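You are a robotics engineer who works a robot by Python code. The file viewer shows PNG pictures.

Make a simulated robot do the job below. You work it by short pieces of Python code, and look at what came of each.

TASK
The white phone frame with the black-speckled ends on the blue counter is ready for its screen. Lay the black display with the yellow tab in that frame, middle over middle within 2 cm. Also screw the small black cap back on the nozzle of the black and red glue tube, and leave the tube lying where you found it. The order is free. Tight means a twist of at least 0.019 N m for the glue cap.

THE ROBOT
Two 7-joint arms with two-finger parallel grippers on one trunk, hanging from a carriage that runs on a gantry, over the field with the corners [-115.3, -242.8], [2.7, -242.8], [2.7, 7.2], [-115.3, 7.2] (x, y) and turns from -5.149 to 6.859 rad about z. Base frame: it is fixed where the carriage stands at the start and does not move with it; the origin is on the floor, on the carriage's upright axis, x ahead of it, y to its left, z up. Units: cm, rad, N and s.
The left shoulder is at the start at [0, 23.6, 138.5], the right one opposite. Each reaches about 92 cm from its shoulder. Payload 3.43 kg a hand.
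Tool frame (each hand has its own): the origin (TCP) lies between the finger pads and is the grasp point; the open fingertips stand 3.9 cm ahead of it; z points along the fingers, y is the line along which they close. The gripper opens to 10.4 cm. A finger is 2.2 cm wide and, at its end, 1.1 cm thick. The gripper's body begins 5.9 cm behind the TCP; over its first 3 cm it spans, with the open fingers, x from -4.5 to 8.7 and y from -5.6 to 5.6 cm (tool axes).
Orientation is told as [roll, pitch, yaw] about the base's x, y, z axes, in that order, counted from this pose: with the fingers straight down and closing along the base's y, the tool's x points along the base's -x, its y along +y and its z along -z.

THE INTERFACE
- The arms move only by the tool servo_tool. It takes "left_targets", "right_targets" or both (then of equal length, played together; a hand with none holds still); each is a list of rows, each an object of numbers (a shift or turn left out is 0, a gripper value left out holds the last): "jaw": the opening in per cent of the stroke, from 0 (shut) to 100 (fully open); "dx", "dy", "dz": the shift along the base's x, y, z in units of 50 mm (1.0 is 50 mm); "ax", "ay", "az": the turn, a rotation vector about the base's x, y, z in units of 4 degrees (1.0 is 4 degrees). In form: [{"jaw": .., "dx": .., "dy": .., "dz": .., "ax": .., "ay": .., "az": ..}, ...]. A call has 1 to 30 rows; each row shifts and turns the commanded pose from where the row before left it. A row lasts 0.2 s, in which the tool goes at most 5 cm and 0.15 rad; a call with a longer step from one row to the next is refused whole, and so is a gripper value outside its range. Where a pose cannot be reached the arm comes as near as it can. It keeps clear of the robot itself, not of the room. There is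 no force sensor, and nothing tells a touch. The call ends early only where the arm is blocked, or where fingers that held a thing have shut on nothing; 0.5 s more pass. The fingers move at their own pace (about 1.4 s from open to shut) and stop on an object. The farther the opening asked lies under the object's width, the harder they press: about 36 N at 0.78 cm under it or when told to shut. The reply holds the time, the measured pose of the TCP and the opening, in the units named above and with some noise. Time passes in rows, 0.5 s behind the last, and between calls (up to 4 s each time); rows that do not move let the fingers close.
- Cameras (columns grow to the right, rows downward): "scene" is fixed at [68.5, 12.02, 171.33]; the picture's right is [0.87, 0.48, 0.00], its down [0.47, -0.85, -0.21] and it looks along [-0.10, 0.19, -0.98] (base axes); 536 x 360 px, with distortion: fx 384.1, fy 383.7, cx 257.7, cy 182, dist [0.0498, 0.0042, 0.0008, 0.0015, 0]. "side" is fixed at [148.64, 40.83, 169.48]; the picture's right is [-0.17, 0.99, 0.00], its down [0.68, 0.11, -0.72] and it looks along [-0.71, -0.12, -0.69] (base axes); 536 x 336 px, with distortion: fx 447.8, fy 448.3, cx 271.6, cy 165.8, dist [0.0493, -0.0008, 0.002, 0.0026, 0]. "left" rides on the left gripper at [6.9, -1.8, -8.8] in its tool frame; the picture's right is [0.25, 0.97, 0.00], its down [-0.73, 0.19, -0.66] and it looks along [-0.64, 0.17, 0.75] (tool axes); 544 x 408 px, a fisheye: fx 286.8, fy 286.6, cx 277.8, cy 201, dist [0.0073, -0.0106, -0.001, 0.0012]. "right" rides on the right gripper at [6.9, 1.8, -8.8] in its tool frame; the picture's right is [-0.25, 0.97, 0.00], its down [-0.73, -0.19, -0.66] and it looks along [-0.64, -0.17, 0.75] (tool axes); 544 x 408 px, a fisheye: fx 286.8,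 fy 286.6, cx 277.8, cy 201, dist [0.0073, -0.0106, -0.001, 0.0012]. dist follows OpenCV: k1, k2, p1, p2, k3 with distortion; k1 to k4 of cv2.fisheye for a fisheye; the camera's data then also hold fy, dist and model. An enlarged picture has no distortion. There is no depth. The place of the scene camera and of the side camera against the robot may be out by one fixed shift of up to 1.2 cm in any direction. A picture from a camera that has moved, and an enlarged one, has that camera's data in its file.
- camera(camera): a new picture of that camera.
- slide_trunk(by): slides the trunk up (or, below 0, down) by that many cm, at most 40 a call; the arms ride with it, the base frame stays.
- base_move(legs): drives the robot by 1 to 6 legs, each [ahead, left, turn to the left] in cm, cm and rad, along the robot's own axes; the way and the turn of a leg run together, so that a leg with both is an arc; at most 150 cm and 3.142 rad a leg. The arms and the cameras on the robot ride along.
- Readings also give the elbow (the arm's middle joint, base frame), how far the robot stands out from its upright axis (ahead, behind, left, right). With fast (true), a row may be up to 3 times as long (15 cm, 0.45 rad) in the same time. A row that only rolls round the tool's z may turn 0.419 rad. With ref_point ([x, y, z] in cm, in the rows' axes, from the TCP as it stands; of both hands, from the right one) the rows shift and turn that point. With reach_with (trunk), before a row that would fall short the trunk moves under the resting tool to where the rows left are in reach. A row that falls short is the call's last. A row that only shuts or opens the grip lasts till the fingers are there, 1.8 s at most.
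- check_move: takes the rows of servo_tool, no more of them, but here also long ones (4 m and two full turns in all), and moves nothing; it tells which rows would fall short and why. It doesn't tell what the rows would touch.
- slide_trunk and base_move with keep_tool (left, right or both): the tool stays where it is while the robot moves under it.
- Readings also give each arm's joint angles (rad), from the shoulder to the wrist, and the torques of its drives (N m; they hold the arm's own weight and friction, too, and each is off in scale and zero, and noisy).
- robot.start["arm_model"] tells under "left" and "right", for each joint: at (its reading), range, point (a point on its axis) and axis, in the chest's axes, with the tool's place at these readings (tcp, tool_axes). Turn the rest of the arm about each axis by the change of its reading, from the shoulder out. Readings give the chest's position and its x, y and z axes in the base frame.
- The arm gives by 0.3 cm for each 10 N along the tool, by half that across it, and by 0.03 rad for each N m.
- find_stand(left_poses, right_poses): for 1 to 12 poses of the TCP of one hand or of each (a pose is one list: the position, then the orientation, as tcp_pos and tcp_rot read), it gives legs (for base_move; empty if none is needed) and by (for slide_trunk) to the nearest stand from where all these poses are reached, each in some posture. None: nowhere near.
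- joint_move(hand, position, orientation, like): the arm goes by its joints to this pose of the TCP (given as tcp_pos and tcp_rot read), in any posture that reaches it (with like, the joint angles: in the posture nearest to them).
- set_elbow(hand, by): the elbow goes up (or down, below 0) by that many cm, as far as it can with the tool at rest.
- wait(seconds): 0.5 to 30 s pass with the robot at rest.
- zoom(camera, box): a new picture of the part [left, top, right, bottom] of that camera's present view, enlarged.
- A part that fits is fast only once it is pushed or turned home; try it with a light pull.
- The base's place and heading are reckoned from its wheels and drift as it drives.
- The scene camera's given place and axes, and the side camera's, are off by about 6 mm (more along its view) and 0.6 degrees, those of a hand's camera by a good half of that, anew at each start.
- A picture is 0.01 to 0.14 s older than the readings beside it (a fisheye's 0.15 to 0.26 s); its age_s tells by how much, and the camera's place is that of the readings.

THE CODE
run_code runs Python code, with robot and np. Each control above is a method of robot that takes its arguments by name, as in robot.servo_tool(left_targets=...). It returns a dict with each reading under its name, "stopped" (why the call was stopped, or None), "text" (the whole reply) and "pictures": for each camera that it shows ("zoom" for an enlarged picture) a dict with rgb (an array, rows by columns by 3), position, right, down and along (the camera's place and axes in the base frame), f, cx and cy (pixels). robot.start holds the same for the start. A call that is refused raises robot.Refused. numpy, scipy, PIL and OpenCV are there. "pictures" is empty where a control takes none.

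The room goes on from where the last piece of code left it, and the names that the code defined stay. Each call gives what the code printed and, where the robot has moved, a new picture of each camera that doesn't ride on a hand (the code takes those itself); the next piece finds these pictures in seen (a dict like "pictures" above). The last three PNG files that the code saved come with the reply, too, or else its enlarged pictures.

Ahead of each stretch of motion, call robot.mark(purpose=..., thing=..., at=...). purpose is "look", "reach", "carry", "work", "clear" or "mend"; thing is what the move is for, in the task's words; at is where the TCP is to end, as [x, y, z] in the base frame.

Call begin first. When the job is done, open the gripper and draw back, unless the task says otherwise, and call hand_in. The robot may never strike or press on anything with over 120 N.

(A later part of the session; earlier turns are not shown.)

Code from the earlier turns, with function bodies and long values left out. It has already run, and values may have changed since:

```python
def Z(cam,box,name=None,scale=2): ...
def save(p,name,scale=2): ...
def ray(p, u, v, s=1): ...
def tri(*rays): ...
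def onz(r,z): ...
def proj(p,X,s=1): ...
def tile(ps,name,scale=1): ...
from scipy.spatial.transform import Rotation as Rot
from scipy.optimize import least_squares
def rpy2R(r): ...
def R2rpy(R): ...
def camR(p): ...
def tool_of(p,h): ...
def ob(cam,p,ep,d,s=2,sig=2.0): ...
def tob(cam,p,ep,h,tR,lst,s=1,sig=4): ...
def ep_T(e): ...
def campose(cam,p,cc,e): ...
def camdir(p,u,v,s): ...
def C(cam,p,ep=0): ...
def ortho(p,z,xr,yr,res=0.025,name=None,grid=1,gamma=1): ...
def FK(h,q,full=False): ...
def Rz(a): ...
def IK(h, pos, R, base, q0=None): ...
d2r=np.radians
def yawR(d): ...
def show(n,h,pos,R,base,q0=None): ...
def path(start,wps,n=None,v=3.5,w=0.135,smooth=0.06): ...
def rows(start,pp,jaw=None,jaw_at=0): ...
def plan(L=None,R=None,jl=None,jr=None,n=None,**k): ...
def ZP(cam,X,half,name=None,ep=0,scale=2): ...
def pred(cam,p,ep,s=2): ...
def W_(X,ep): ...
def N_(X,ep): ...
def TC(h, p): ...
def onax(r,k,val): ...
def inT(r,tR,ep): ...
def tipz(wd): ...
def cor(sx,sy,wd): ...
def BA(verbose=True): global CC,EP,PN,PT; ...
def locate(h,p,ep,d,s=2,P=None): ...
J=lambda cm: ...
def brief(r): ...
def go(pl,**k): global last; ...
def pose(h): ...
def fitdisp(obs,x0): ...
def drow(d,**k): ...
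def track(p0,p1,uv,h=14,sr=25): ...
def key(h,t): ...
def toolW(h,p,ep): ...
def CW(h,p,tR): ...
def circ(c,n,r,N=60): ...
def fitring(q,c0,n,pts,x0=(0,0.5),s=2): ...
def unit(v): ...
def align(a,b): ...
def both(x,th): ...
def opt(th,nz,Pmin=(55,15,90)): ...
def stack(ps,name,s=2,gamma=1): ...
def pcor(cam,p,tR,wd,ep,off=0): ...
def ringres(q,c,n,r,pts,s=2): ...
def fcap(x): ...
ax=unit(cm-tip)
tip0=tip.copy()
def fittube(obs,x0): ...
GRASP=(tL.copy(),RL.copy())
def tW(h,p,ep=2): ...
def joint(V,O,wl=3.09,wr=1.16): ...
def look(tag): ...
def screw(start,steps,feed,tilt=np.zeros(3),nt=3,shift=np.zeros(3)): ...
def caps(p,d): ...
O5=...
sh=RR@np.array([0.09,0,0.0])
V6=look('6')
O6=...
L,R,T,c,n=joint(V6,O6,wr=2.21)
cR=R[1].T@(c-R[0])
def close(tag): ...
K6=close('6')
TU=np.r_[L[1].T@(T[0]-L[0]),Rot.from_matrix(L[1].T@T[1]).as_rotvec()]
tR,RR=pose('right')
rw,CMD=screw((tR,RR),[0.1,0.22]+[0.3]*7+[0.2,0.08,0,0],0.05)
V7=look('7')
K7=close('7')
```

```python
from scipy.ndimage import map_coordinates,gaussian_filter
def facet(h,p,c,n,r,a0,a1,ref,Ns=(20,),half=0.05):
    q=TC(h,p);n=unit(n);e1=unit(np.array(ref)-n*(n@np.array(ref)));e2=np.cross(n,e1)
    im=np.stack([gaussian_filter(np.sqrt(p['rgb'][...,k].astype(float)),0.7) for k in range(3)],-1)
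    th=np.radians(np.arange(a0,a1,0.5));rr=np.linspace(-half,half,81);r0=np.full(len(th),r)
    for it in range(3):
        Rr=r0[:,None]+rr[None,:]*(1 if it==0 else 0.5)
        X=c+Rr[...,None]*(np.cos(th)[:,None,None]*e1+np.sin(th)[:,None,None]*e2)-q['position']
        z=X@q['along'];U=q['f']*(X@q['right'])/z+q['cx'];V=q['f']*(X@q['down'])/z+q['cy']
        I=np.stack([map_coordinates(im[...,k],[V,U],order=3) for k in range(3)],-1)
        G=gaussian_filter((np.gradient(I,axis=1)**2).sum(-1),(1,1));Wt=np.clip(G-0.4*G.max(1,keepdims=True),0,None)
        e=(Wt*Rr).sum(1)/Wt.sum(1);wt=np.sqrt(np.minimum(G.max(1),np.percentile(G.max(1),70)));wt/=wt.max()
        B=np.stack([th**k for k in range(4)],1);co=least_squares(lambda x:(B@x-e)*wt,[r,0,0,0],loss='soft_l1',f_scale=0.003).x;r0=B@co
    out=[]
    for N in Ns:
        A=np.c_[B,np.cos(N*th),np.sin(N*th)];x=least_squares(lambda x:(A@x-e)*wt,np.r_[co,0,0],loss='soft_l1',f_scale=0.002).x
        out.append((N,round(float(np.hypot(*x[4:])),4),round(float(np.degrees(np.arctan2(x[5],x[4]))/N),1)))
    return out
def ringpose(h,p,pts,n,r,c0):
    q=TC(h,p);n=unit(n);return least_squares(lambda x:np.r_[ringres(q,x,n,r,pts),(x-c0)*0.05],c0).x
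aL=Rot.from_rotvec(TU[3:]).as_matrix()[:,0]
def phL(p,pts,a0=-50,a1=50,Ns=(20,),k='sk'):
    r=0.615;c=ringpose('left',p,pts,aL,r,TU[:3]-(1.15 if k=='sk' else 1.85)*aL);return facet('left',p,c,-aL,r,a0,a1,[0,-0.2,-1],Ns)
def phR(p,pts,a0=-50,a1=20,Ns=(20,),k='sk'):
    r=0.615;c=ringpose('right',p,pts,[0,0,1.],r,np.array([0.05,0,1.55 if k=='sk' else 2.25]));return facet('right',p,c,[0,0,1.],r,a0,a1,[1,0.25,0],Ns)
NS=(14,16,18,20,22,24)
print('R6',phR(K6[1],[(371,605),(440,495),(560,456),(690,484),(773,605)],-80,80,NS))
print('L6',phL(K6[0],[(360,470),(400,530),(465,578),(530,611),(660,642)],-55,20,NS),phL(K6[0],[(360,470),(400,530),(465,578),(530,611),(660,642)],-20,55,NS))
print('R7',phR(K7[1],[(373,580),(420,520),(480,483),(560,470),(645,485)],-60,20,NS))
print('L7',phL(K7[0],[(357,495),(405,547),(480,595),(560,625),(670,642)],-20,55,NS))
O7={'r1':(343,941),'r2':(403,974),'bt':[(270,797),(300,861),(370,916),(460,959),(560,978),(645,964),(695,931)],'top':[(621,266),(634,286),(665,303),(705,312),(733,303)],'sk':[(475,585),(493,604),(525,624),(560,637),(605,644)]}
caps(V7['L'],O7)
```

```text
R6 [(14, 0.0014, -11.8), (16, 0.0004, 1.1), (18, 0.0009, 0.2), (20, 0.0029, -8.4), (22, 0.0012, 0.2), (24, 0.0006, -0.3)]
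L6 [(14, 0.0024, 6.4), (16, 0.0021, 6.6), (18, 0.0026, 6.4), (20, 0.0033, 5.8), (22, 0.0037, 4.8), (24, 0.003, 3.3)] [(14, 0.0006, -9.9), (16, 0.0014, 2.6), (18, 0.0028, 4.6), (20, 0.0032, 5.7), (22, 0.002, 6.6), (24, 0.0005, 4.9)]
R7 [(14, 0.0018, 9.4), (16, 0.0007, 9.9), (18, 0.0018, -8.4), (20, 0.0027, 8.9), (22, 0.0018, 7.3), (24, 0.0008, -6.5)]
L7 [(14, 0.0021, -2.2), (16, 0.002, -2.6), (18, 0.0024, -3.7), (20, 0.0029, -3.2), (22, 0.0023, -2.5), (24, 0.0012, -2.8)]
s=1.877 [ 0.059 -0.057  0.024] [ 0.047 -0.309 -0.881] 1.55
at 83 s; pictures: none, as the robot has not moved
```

```python
def phases(K):
    l=phL(K[0],[(357,495),(405,547),(480,595),(560,625),(670,642)],*LW);r=phR(K[1],[(373,580),(420,520),(480,483),(560,470),(645,485)],-60,20);print('left',l,'right',r)
tR,RR=pose('right');ecc=np.array([0.02,0,2.25])
rw,CMD=screw((tR,RR),list(np.array([0.1,0.22,0.28,0.25,0.15,0,0])*d2r(45)),0.0)
go(dict(right_targets=rw))
V8=look('8');K8=close('8');stack([V8['L']],'vL8',gamma=0.6)
LW=(-20,40);phases(K8)
```

```text
stopped None t 84.3
left [68.66, 20.58, 91.7] [-0.436, 0.386, 0.242] 3.09 [0.785, 0.258, 0.745, 0.806, 2.414, 2.848, 2.288] [-0.28, 20.44, 18.38, 10.09, 0.69, 0.94, 0.31] [36.33, 27.23, 104.65]
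right [64.21, 18.84, 92.55] [-0.896, 0.719, 2.258] 1.09 [-1.105, 0.86, -0.026, 0.723, 2.587, 0.604, 1.031] [0.08, 24.45, 17.36, 12.39, 0.2, -1.27, -0.57] [11.19, -0.66, 107.01]
right joints allow a turn about the tool's z of: [1.92, -4.189]
chest position: [1.94, 6.85, 125.58]
left [(20, 0.0016, 3.1)] right [(20, 0.0027, 8.2)]
at 84 s; pictures: scene, side, zl8.png, zr8.png, vL8.png
```

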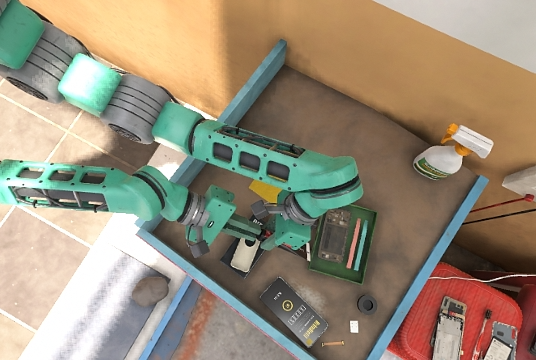

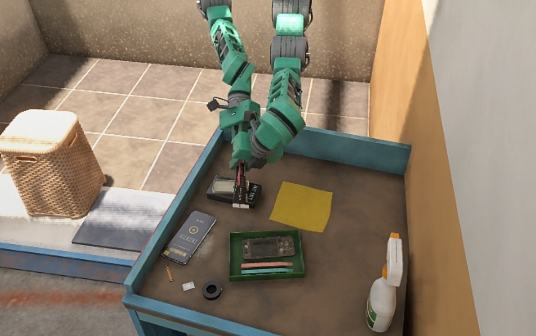

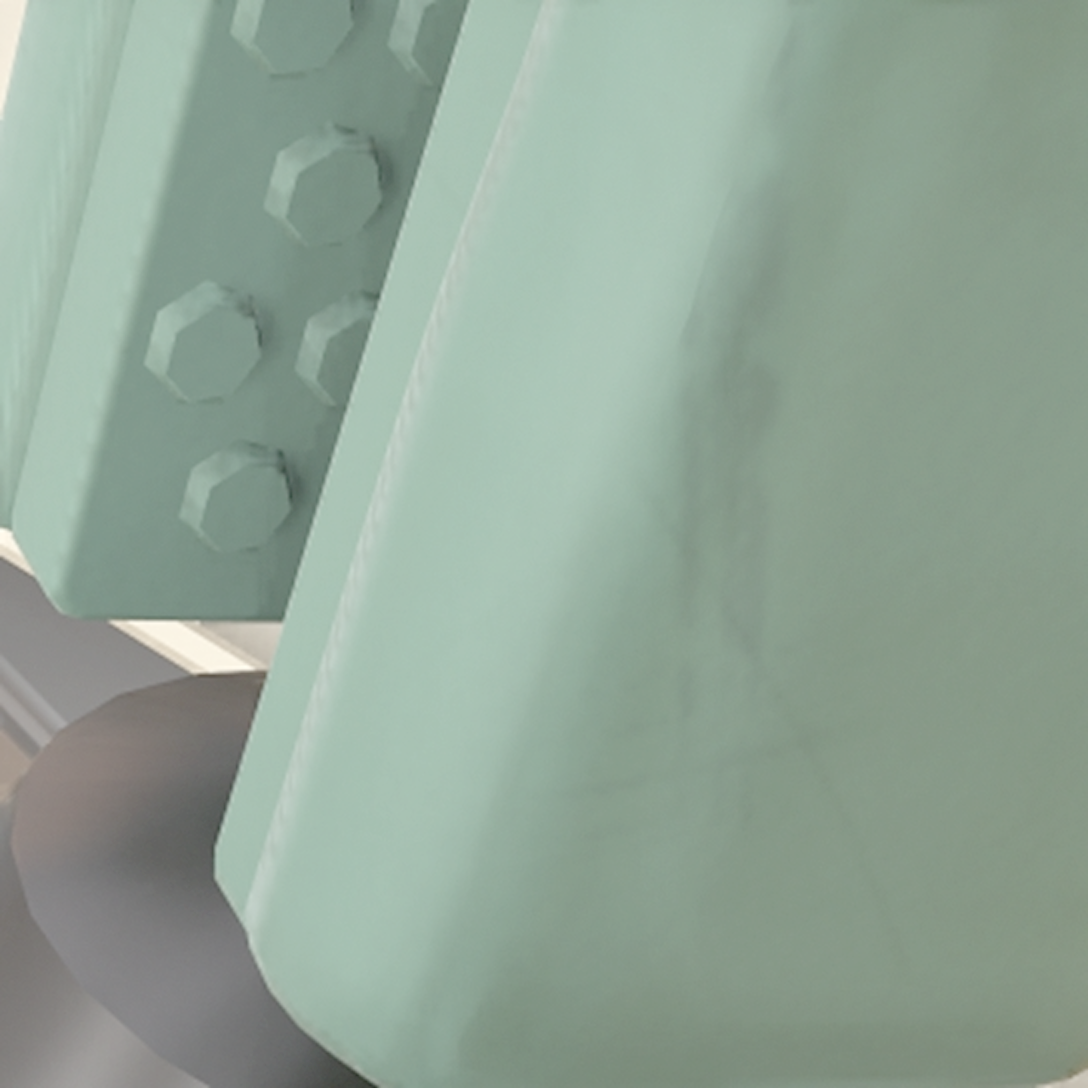

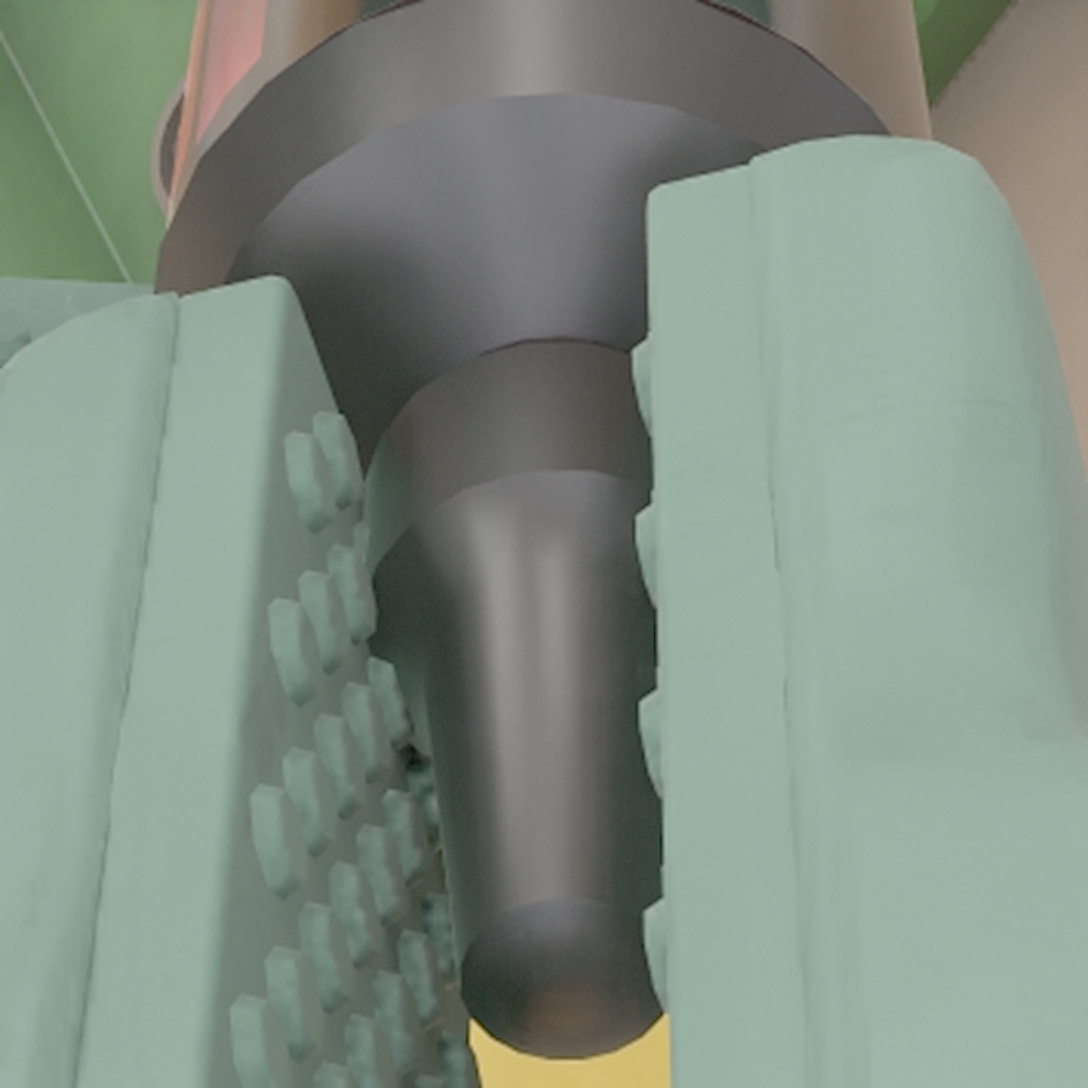

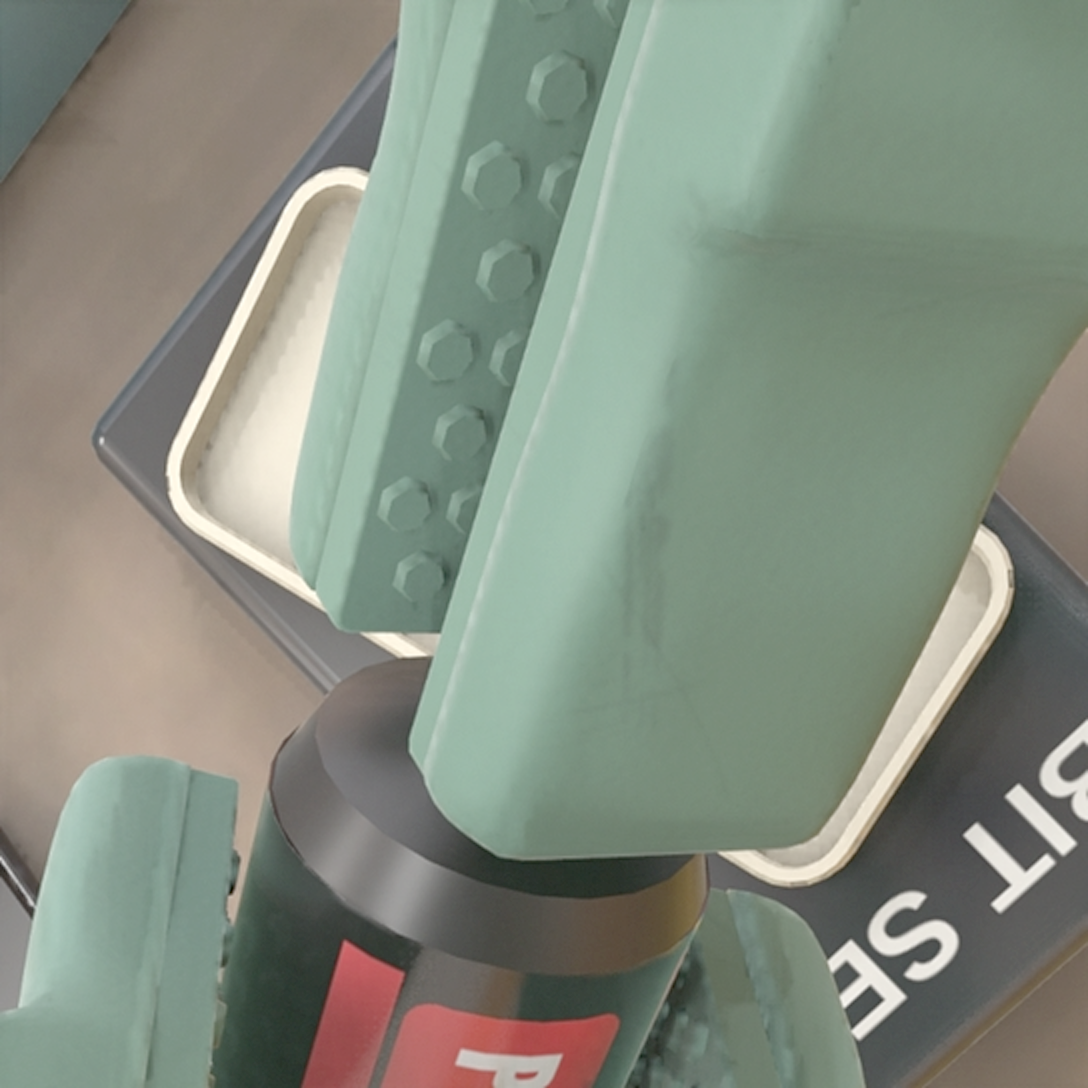

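```python
def turn(deg,tag):
    tR,RR=pose('right')
    rw,_=screw((tR,RR),list(np.array([0.1,0.22,0.28,0.25,0.15,0,0])*d2r(deg)),0.0)
    go(dict(right_targets=rw))
    V=look(tag);K=close(tag);stack([V['L']],'vL'+tag,gamma=0.6)
    print('right sk',phR(K[1],[(373,580),(420,520),(480,483),(560,470),(645,485)],-60,20))
    return V,K
V9,K9=turn(45,'9')
```

```text
stopped None t 86.1
left [68.71, 20.6, 91.71] [-0.436, 0.386, 0.244] 3.09 [0.785, 0.26, 0.744, 0.806, 2.414, 2.848, 2.29] [-0.86, 19.13, 18.4, 9.21, 0.74, 1.27, 0.14] [36.33, 27.23, 104.65]
right [64.08, 18.93, 92.62] [-1.085, 0.052, 1.798] 1.19 [-1.108, 0.871, -0.061, 0.752, 2.574, 0.606, 1.826] [0.75, 24.08, 17.33, 12.79, 0.06, -1.27, -0.53] [11.29, -0.41, 106.69]
right joints allow a turn about the tool's z of: [1.047, -5.061]
chest position: [1.94, 6.85, 125.58]
right sk [(20, 0.0005, 4.2)]
at 86 s; pictures: scene, side, zl9.png, zr9.png, vL9.png
```

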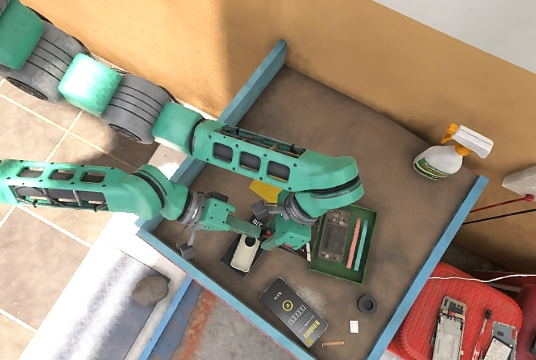

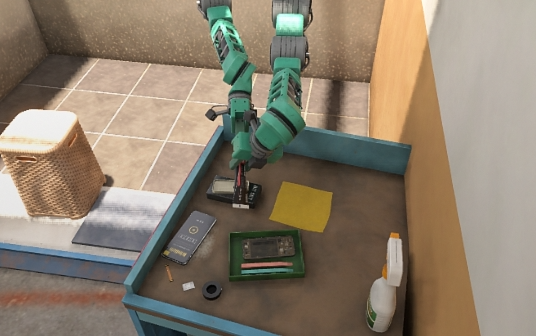

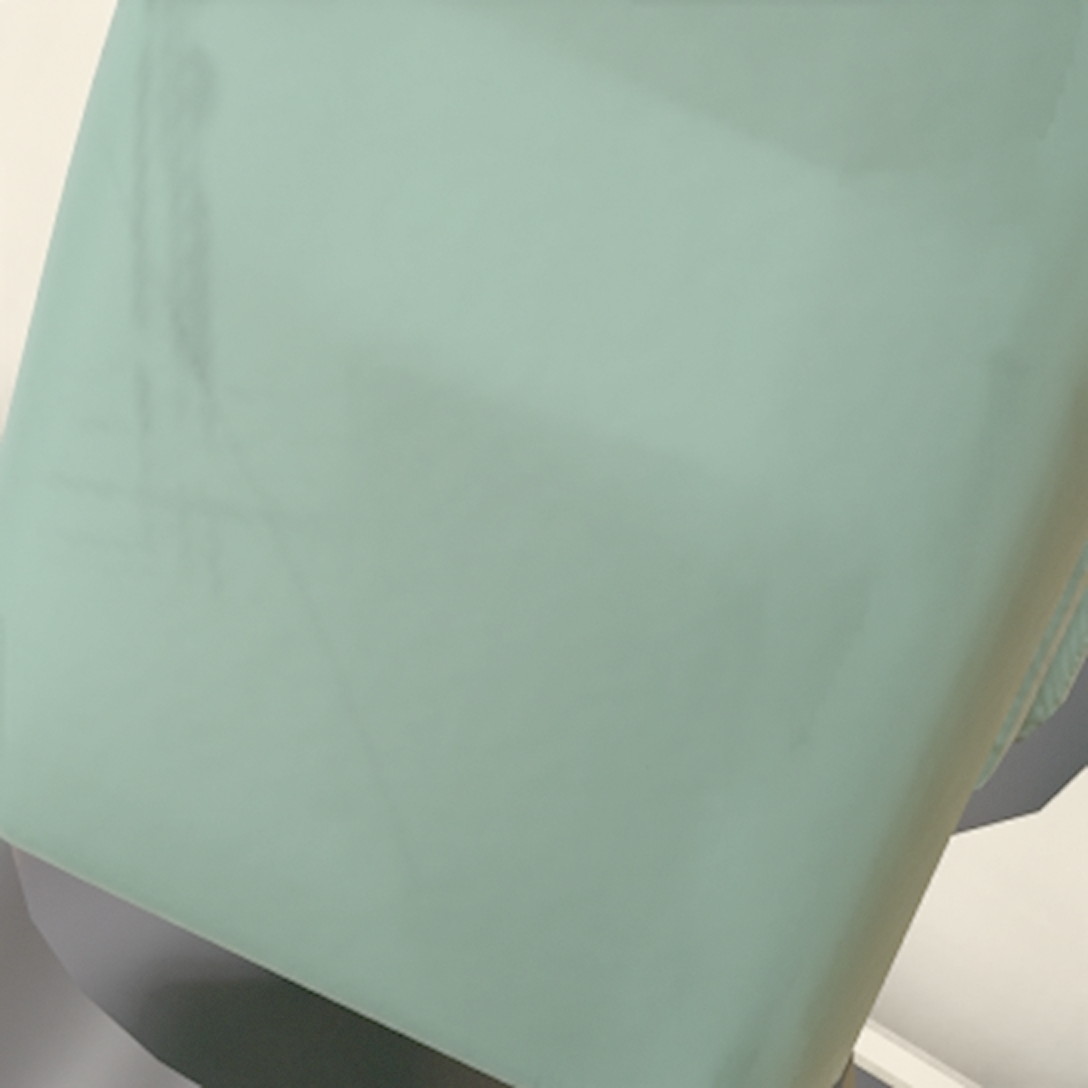

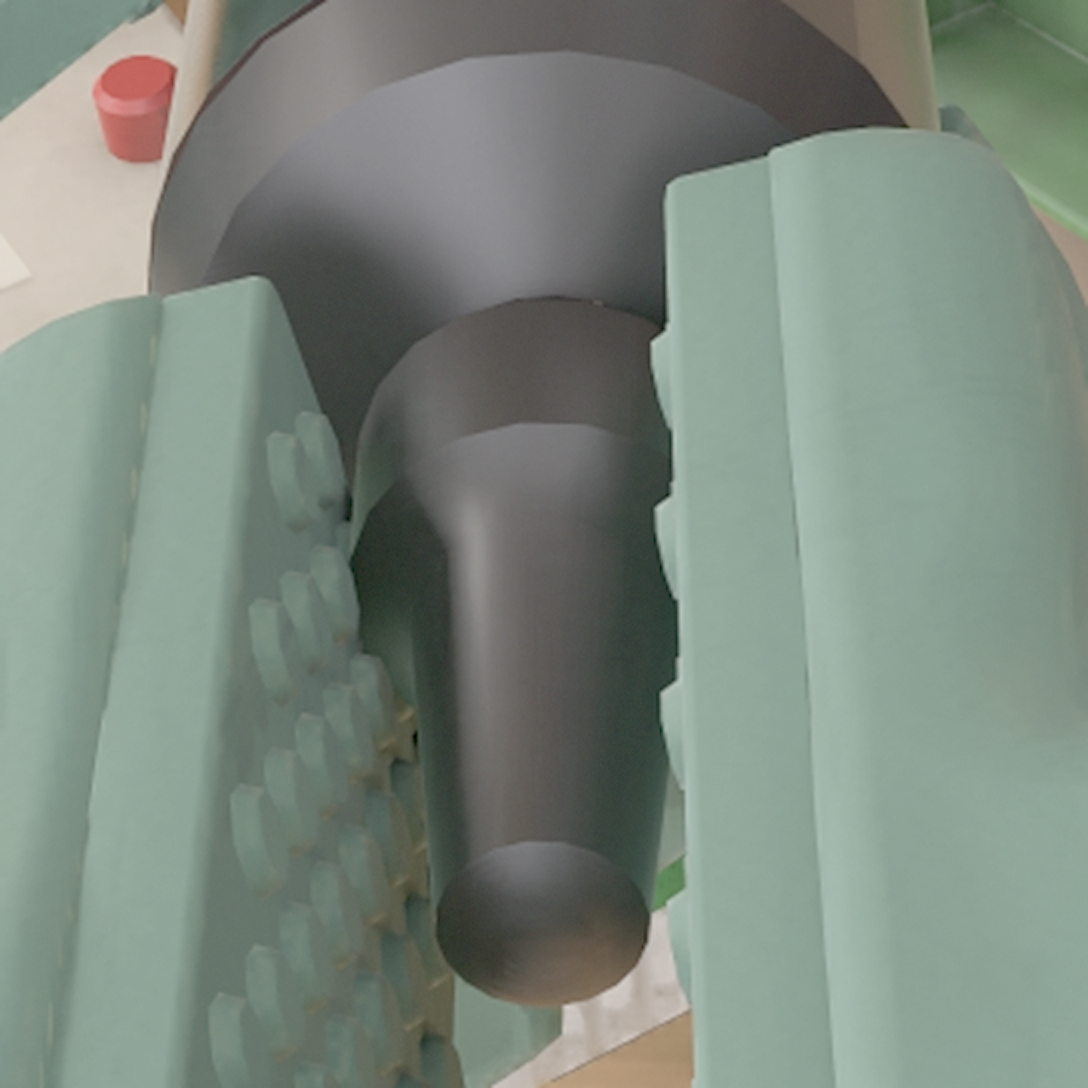

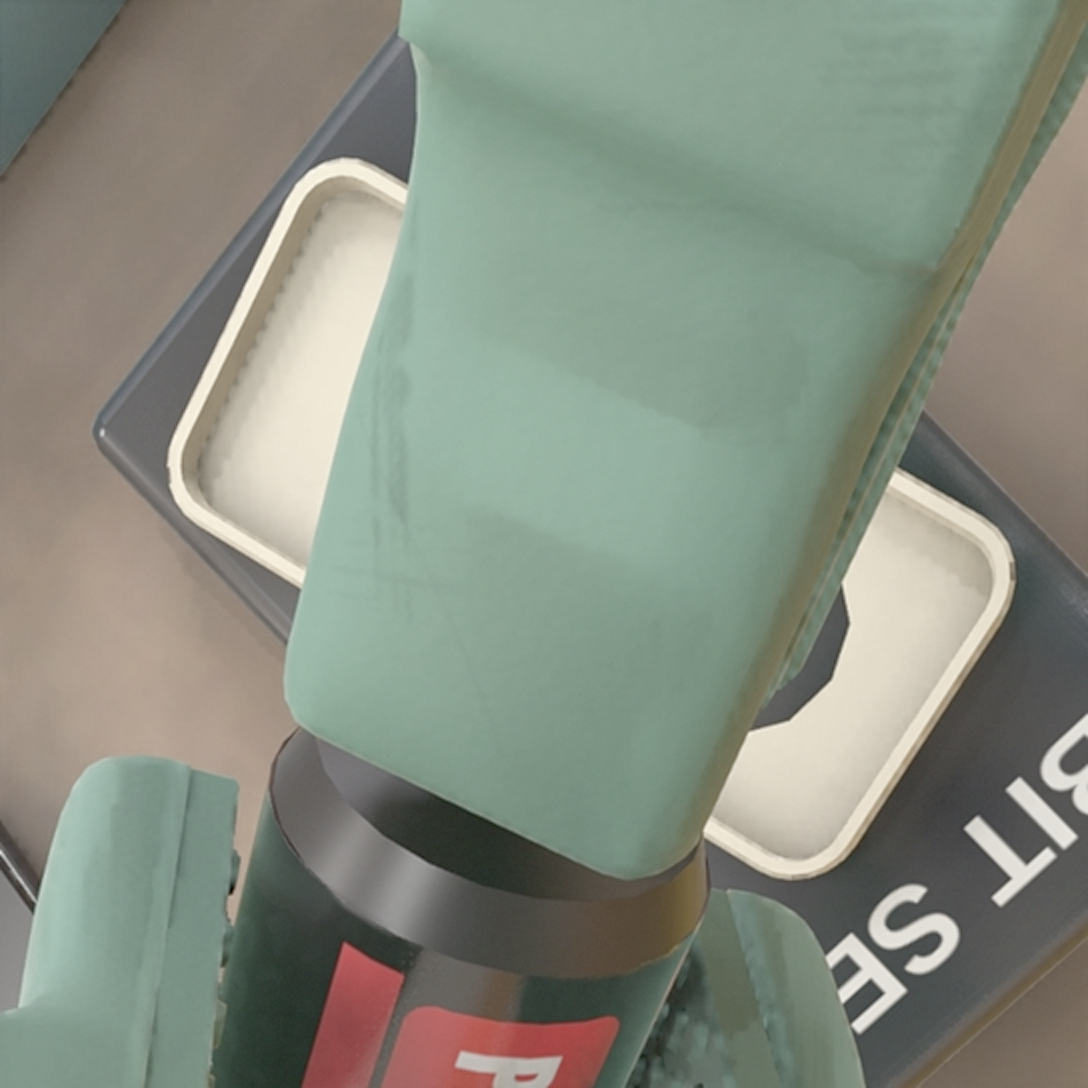

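```python
def phT(p,pts):
    c=ringpose('right',p,pts,[0,0,1.],1.186,np.array([0.05,0,2.75]));return facet('right',p,c,[0,0,1.],1.186,-55,30,[1,0.25,0],(20,),half=0.07)
print('7 tube',phT(K7[1],[(228,270),(300,178),(380,128),(540,90),(690,108),(755,142)]),'cap base',phR(K7[1],[(366,475),(405,405),(455,368),(560,340),(630,350)],-60,15,k='base'))
print('8 tube',phT(K8[1],[(228,275),(300,182),(380,128),(540,93),(690,113),(750,142)]),'cap base',phR(K8[1],[(366,475),(405,405),(455,368),(560,340),(630,350)],-60,15,k='base'))
print('9 tube',phT(K9[1],[(208,270),(238,205),(300,140),(380,90),(560,51),(670,68),(765,110)]),'cap base',phR(K9[1],[(357,445),(378,385),(420,342),(480,311),(550,298),(650,320)],-60,20,k='base'),'sk',phR(K9[1],[(352,550),(390,487),(450,442),(540,422),(630,437)],-70,25))
```

```text
7 tube [(20, 0.002, 8.9)] cap base [(20, 0.0008, 0.3)]
8 tube [(20, 0.0007, -6.4)] cap base [(20, 0.0023, 7.8)]
9 tube [(20, 0.002, 4.3)] cap base [(20, 0.0022, -7.7)] sk [(20, 0.003, -7.1)]
at 86 s; pictures: none, as the robot has not moved
```

```python
ecc=np.array([0.14,0,2.25])
V10,K10=turn(12,'10')
print('cap base',phR(K10[1],[(357,445),(378,385),(420,342),(480,311),(550,298),(650,320)],-60,20,k='base'),'sk',phR(K10[1],[(352,550),(390,487),(450,442),(540,422),(630,437)],-70,25))
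```

```text
stopped None t 87.5
left [68.7, 20.59, 91.7] [-0.436, 0.386, 0.244] 3.09 [0.785, 0.26, 0.742, 0.808, 2.416, 2.847, 2.292] [-0.73, 19.73, 18.65, 9.4, 0.79, 1.29, 0.22] [36.33, 27.23, 104.65]
right [64.06, 18.97, 92.64] [-1.081, -0.127, 1.703] 1.16 [-1.108, 0.873, -0.068, 0.757, 2.58, 0.606, 2.023] [0.91, 25.39, 17.61, 12.98, 0.26, -1.32, -0.62] [11.29, -0.41, 106.69]
right joints allow a turn about the tool's z of: [0.873, -5.236]
chest position: [1.94, 6.85, 125.58]
right sk [(20, 0.001, 3.0)]
cap base [(20, 0.0018, 1.7)] sk [(20, 0.0021, -0.3)]
at 88 s; pictures: scene, side, zl10.png, zr10.png, vL10.png
```

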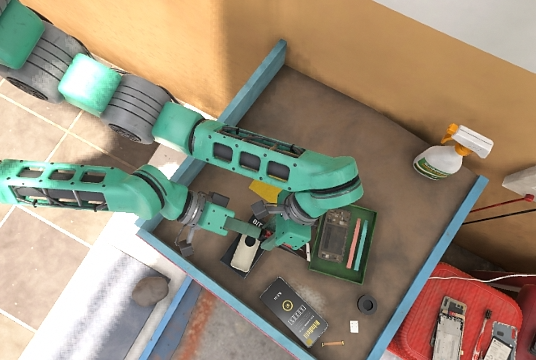

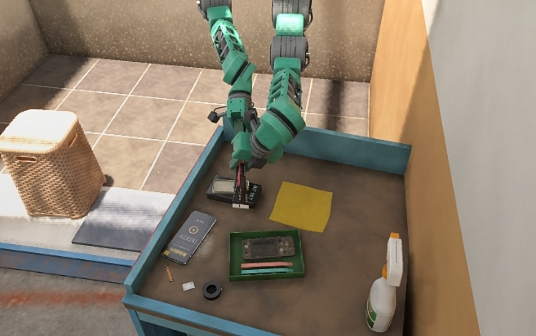

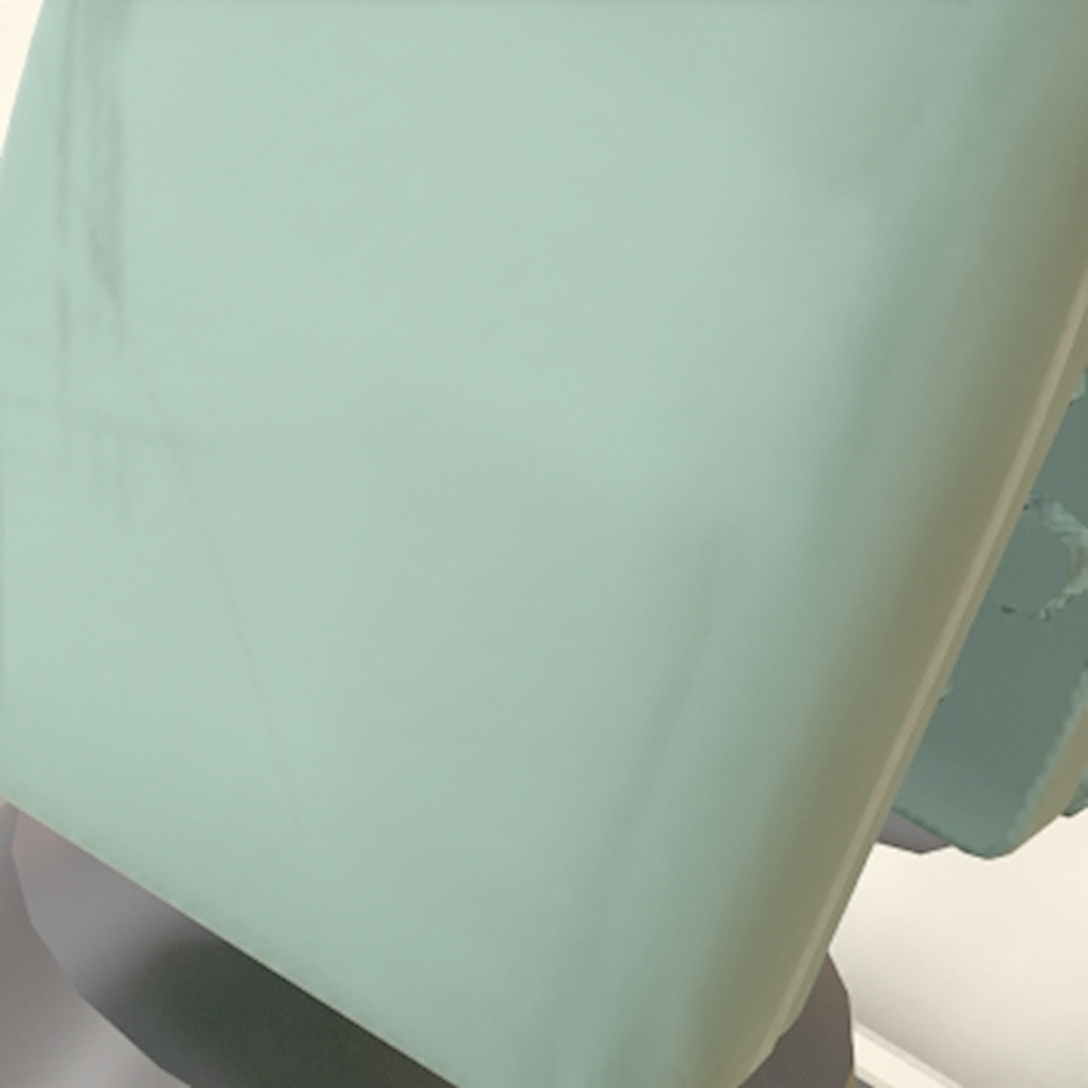

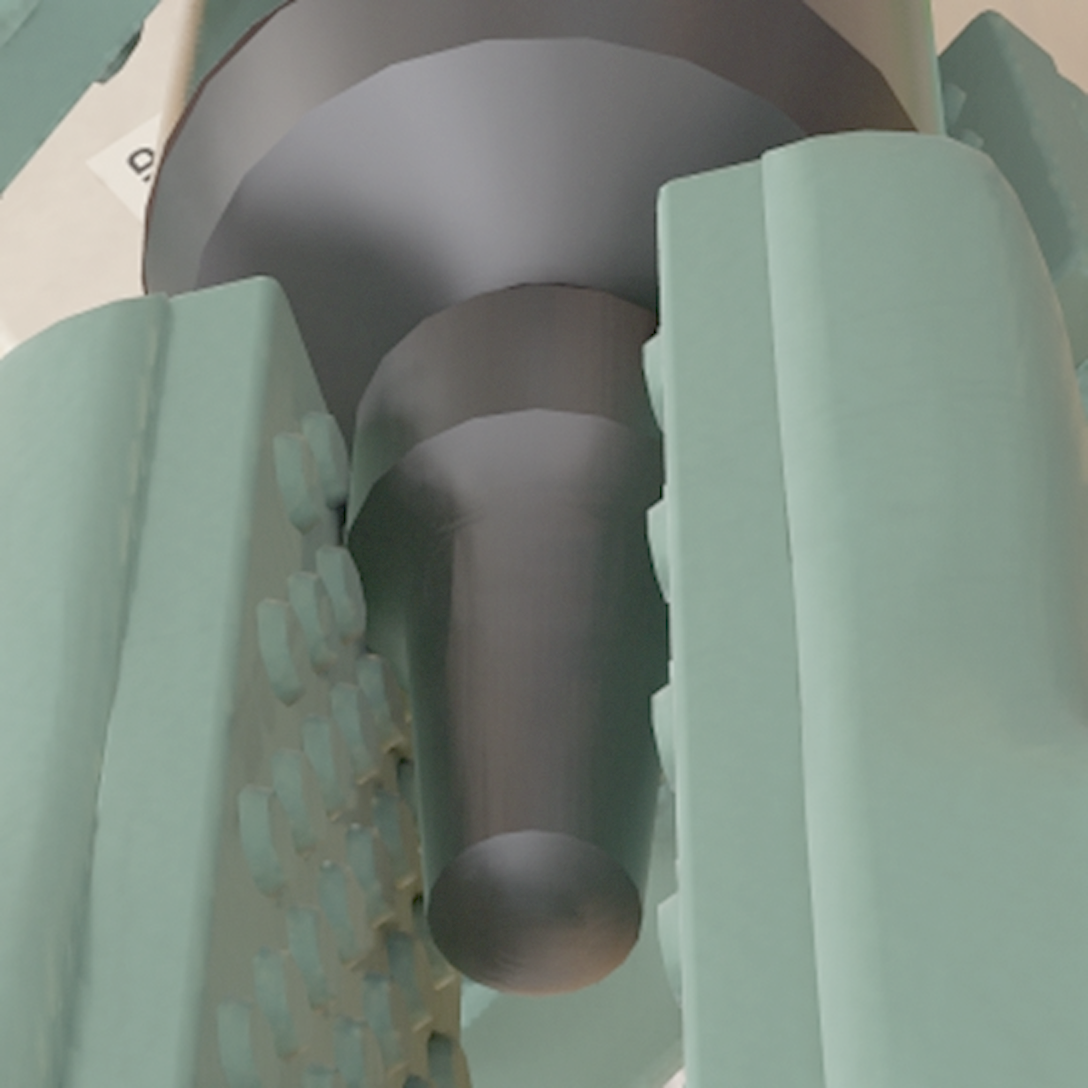

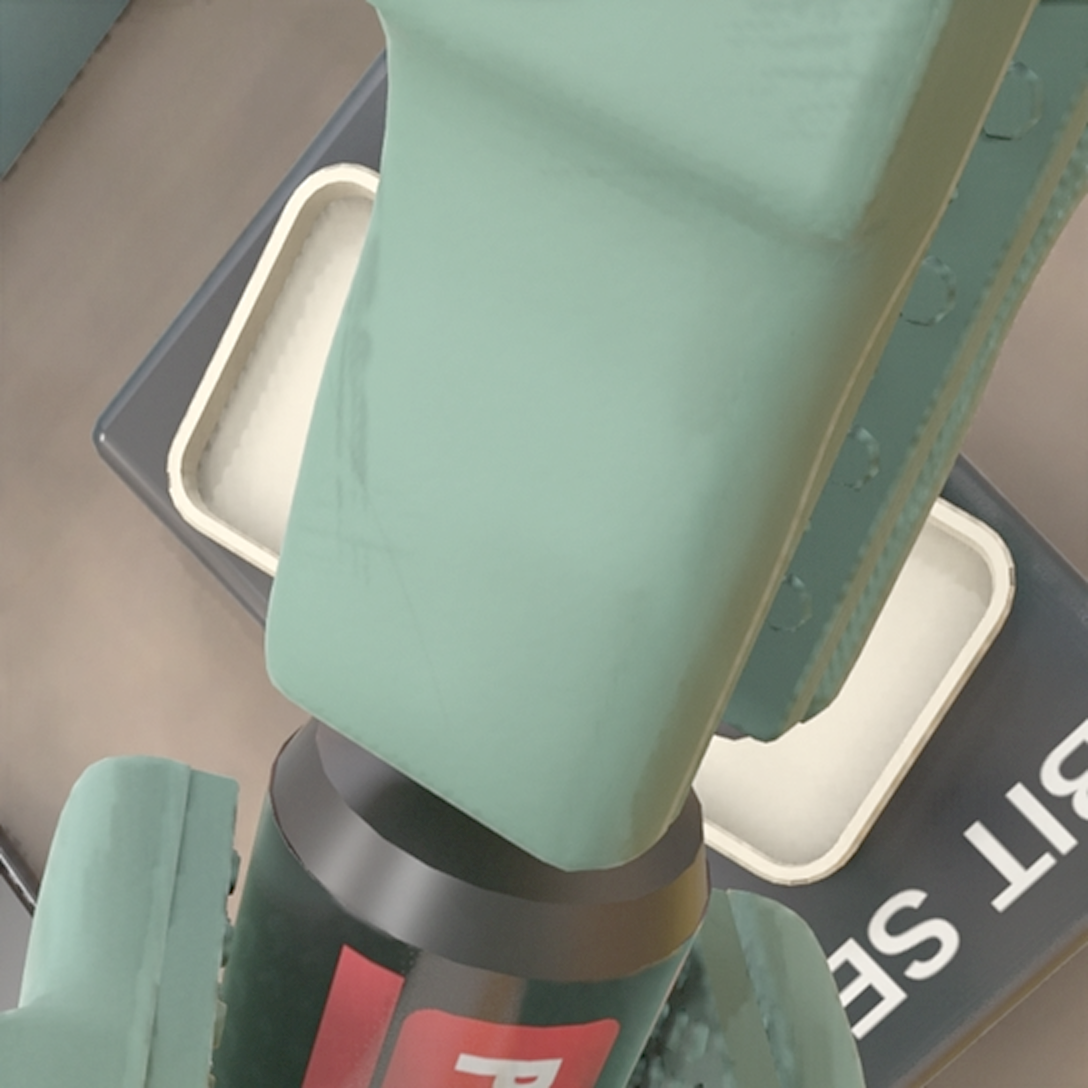

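```python
print('cap base',phR(K10[1],[(357,420),(385,360),(425,319),(482,293),(547,283),(605,292),(650,312)],-60,25,k='base'),'sk',phR(K10[1],[(349,535),(372,490),(414,447),(473,418),(540,408),(603,417),(650,440)],-70,30))
tR,RR=pose('right');z=RR[:,2]
go(dict(right_targets=[drow(-z*0.1),drow(-z*0.12),drow((0,0,0)),drow((0,0,0))]))
V11=look('11');K11=close('11');stack([V11['L']],'vL11',gamma=0.6)
```

```text
cap base [(20, 0.0013, -1.6)] sk [(20, 0.0035, 0.5)]
stopped None t 88.4
left [68.7, 20.42, 91.7] [-0.436, 0.388, 0.246] 3.09 [0.784, 0.257, 0.745, 0.806, 2.414, 2.852, 2.288] [0.47, 20.48, 18.27, 9.75, 0.21, 0.34, 0.19] [36.33, 27.23, 104.65]
right [64.06, 18.8, 92.72] [-1.083, -0.13, 1.707] 1.16 [-1.107, 0.864, -0.063, 0.768, 2.587, 0.611, 2.014] [0.59, 23.21, 16.72, 12.89, 0.17, -1.13, -0.55] [11.2, -0.28, 106.34]
right joints allow a turn about the tool's z of: [0.873, -5.236]
chest position: [1.93, 6.85, 125.58]
at 88 s; pictures: scene, side, zl11.png, zr11.png, vL11.png
```

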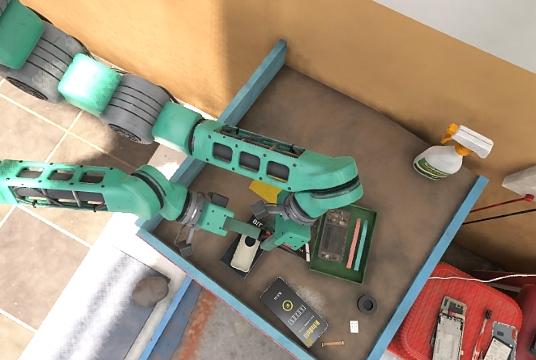

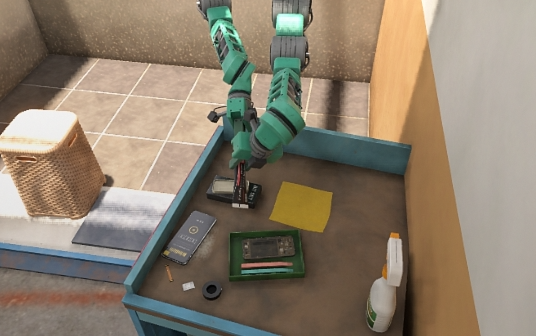

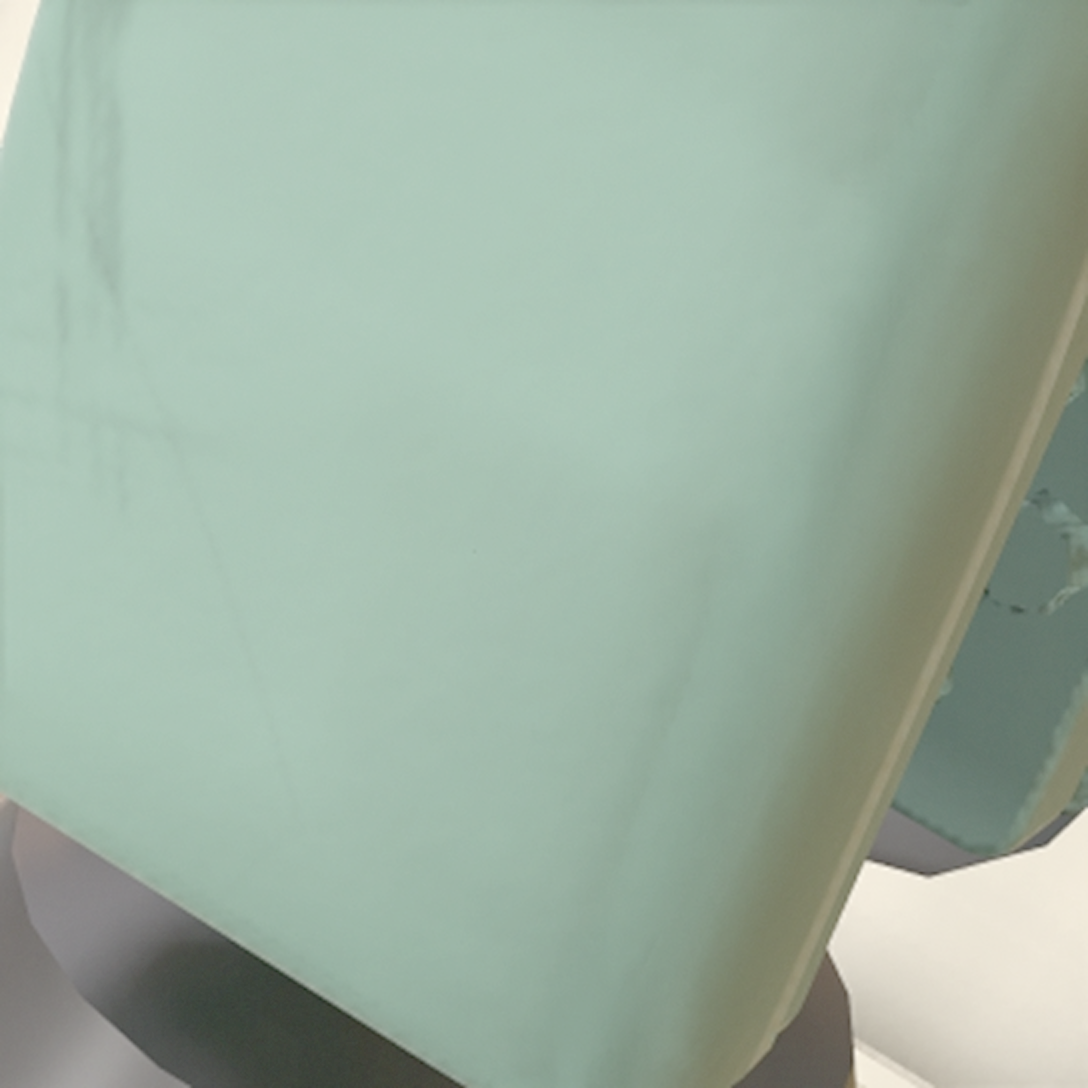

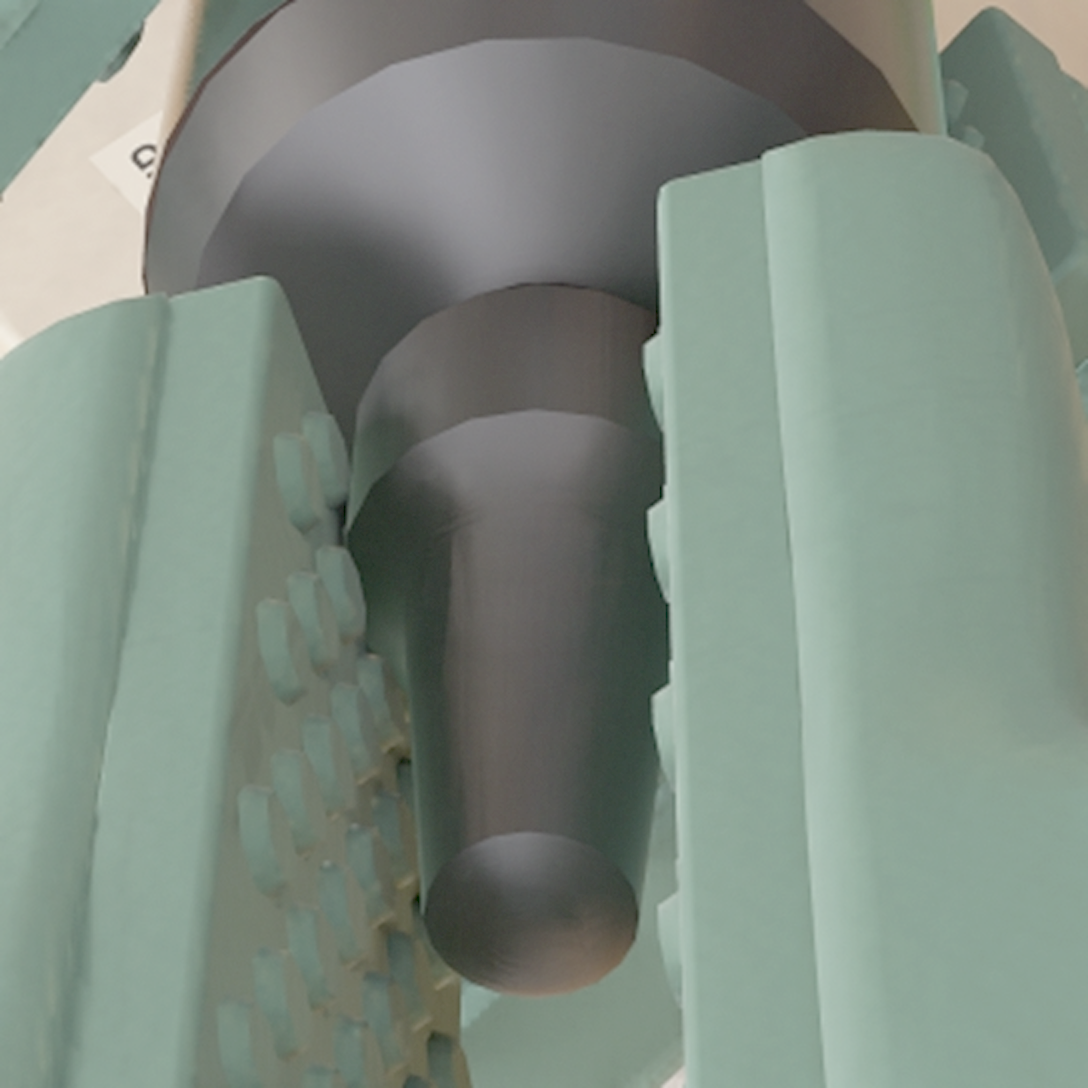

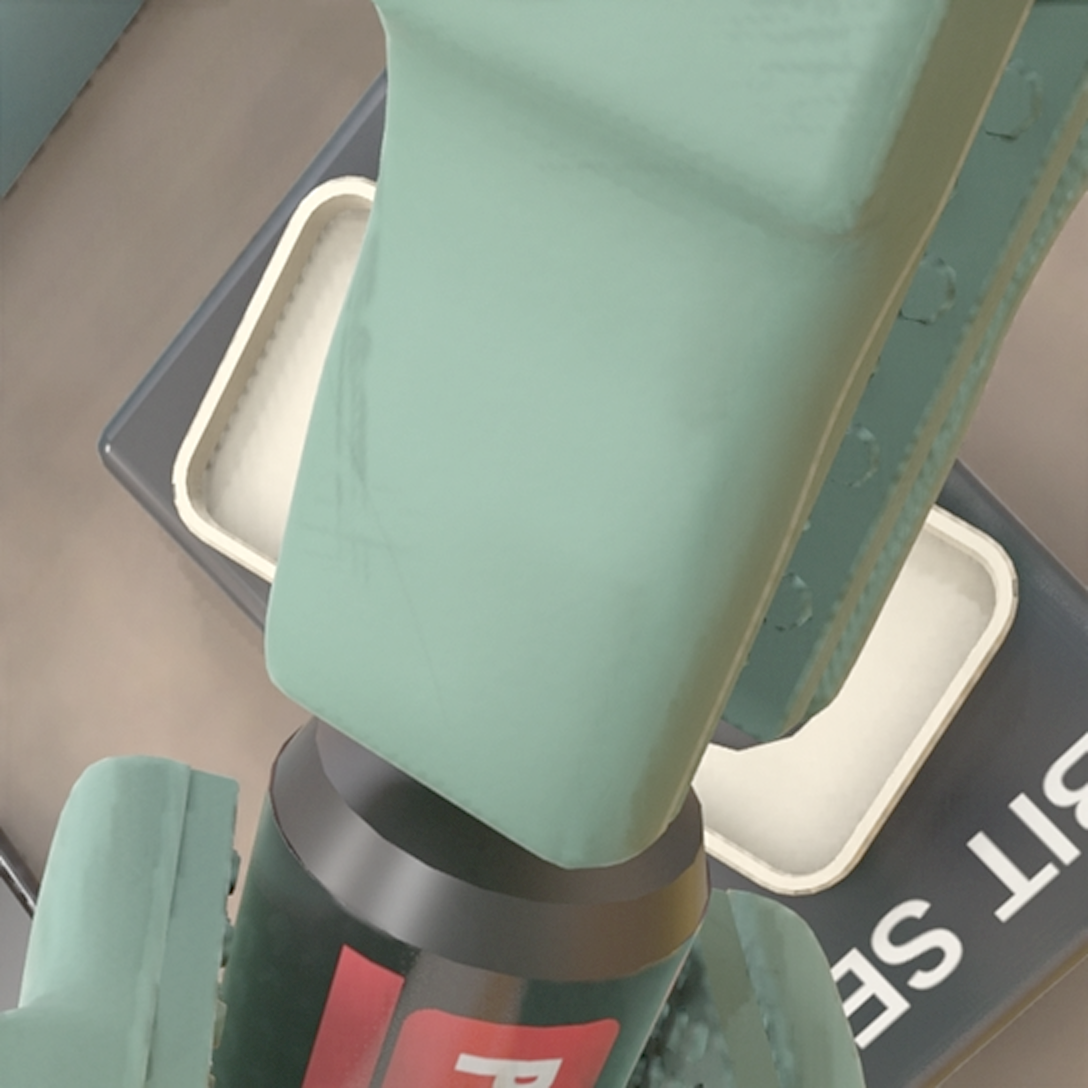

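```python
tR,RR=pose('right');z=RR[:,2]
robot.mark(purpose='clear',thing='small black cap',at=[float(v) for v in tR-z*8])
go(dict(right_targets=[dict(jaw=J(3.2)),drow(-z*0.3),drow(-z*1.2),drow(-z*2.2),drow(-z*2.3,jaw=100.),drow(-z*1.4),drow(-z*0.6)]))
kL=Z('left',[230,40,370,180]);stack([kL],'kL',gamma=0.6)
robot.mark(purpose='carry',thing='black and red glue tube',at=[float(v) for v in GRASP[0]])
pl=plan(L=[(GRASP[0]+[0,-0.5,4.8],GRASP[1]),(GRASP[0]+[0,0,1.0],GRASP[1],3)],v=3)
pl['left_targets']+=[dict(dx=0)]
c=robot.check_move(**pl)['text'];print(c);assert 'every row' in c
go(pl)
tL4=ZP('left',tip0+4.6*ax+[0,0,1],125,'tL4',2)
tB4=Z('side',[300,215,390,278],'tB4')
```

```text
stopped None t 91.3
left [68.75, 20.51, 91.62] [-0.439, 0.382, 0.245] 3.09 [0.785, 0.258, 0.742, 0.808, 2.416, 2.847, 2.292] [-0.47, 20.3, 18.9, 9.84, 0.57, 0.96, 0.21] [36.33, 27.23, 104.65]
right [56.99, 17.46, 96.42] [-1.08, -0.133, 1.698] 10.41 [-1.136, 0.494, 0.112, 1.23, 2.574, 0.925, 1.827] [1.94, 19.89, 15.66, 12.36, -0.04, -1.19, -0.5] [4.71, -2.59, 100.41]
right joints allow a turn about the tool's z of: [1.047, -2.793]
chest position: [1.93, 6.85, 125.58]
every row is in reach
stopped None t 94.7
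left [74.94, 49.02, 79.5] [0.007, 0.002, -0.097] 3.09 [1.066, 0.674, 0.279, 0.565, 2.555, 1.836, 2.084] [-0.38, 23.52, 19.12, 10.22, -0.05, 0.13, 0.15] [40.31, 34.74, 106.36]
right [56.98, 17.45, 96.47] [-1.08, -0.133, 1.698] 10.41 [-1.136, 0.504, 0.091, 1.246, 2.574, 0.929, 1.824] [1.46, 19.71, 15.82, 12.11, 0.06, -1.22, -0.56] [4.83, -2.55, 99.91]
left joints allow a turn about the tool's z of: [5.061, -0.873]
chest position: [1.94, 6.84, 125.58]
at 95 s; pictures: scene, side, kL.png, tL4.png, tB4.png
```

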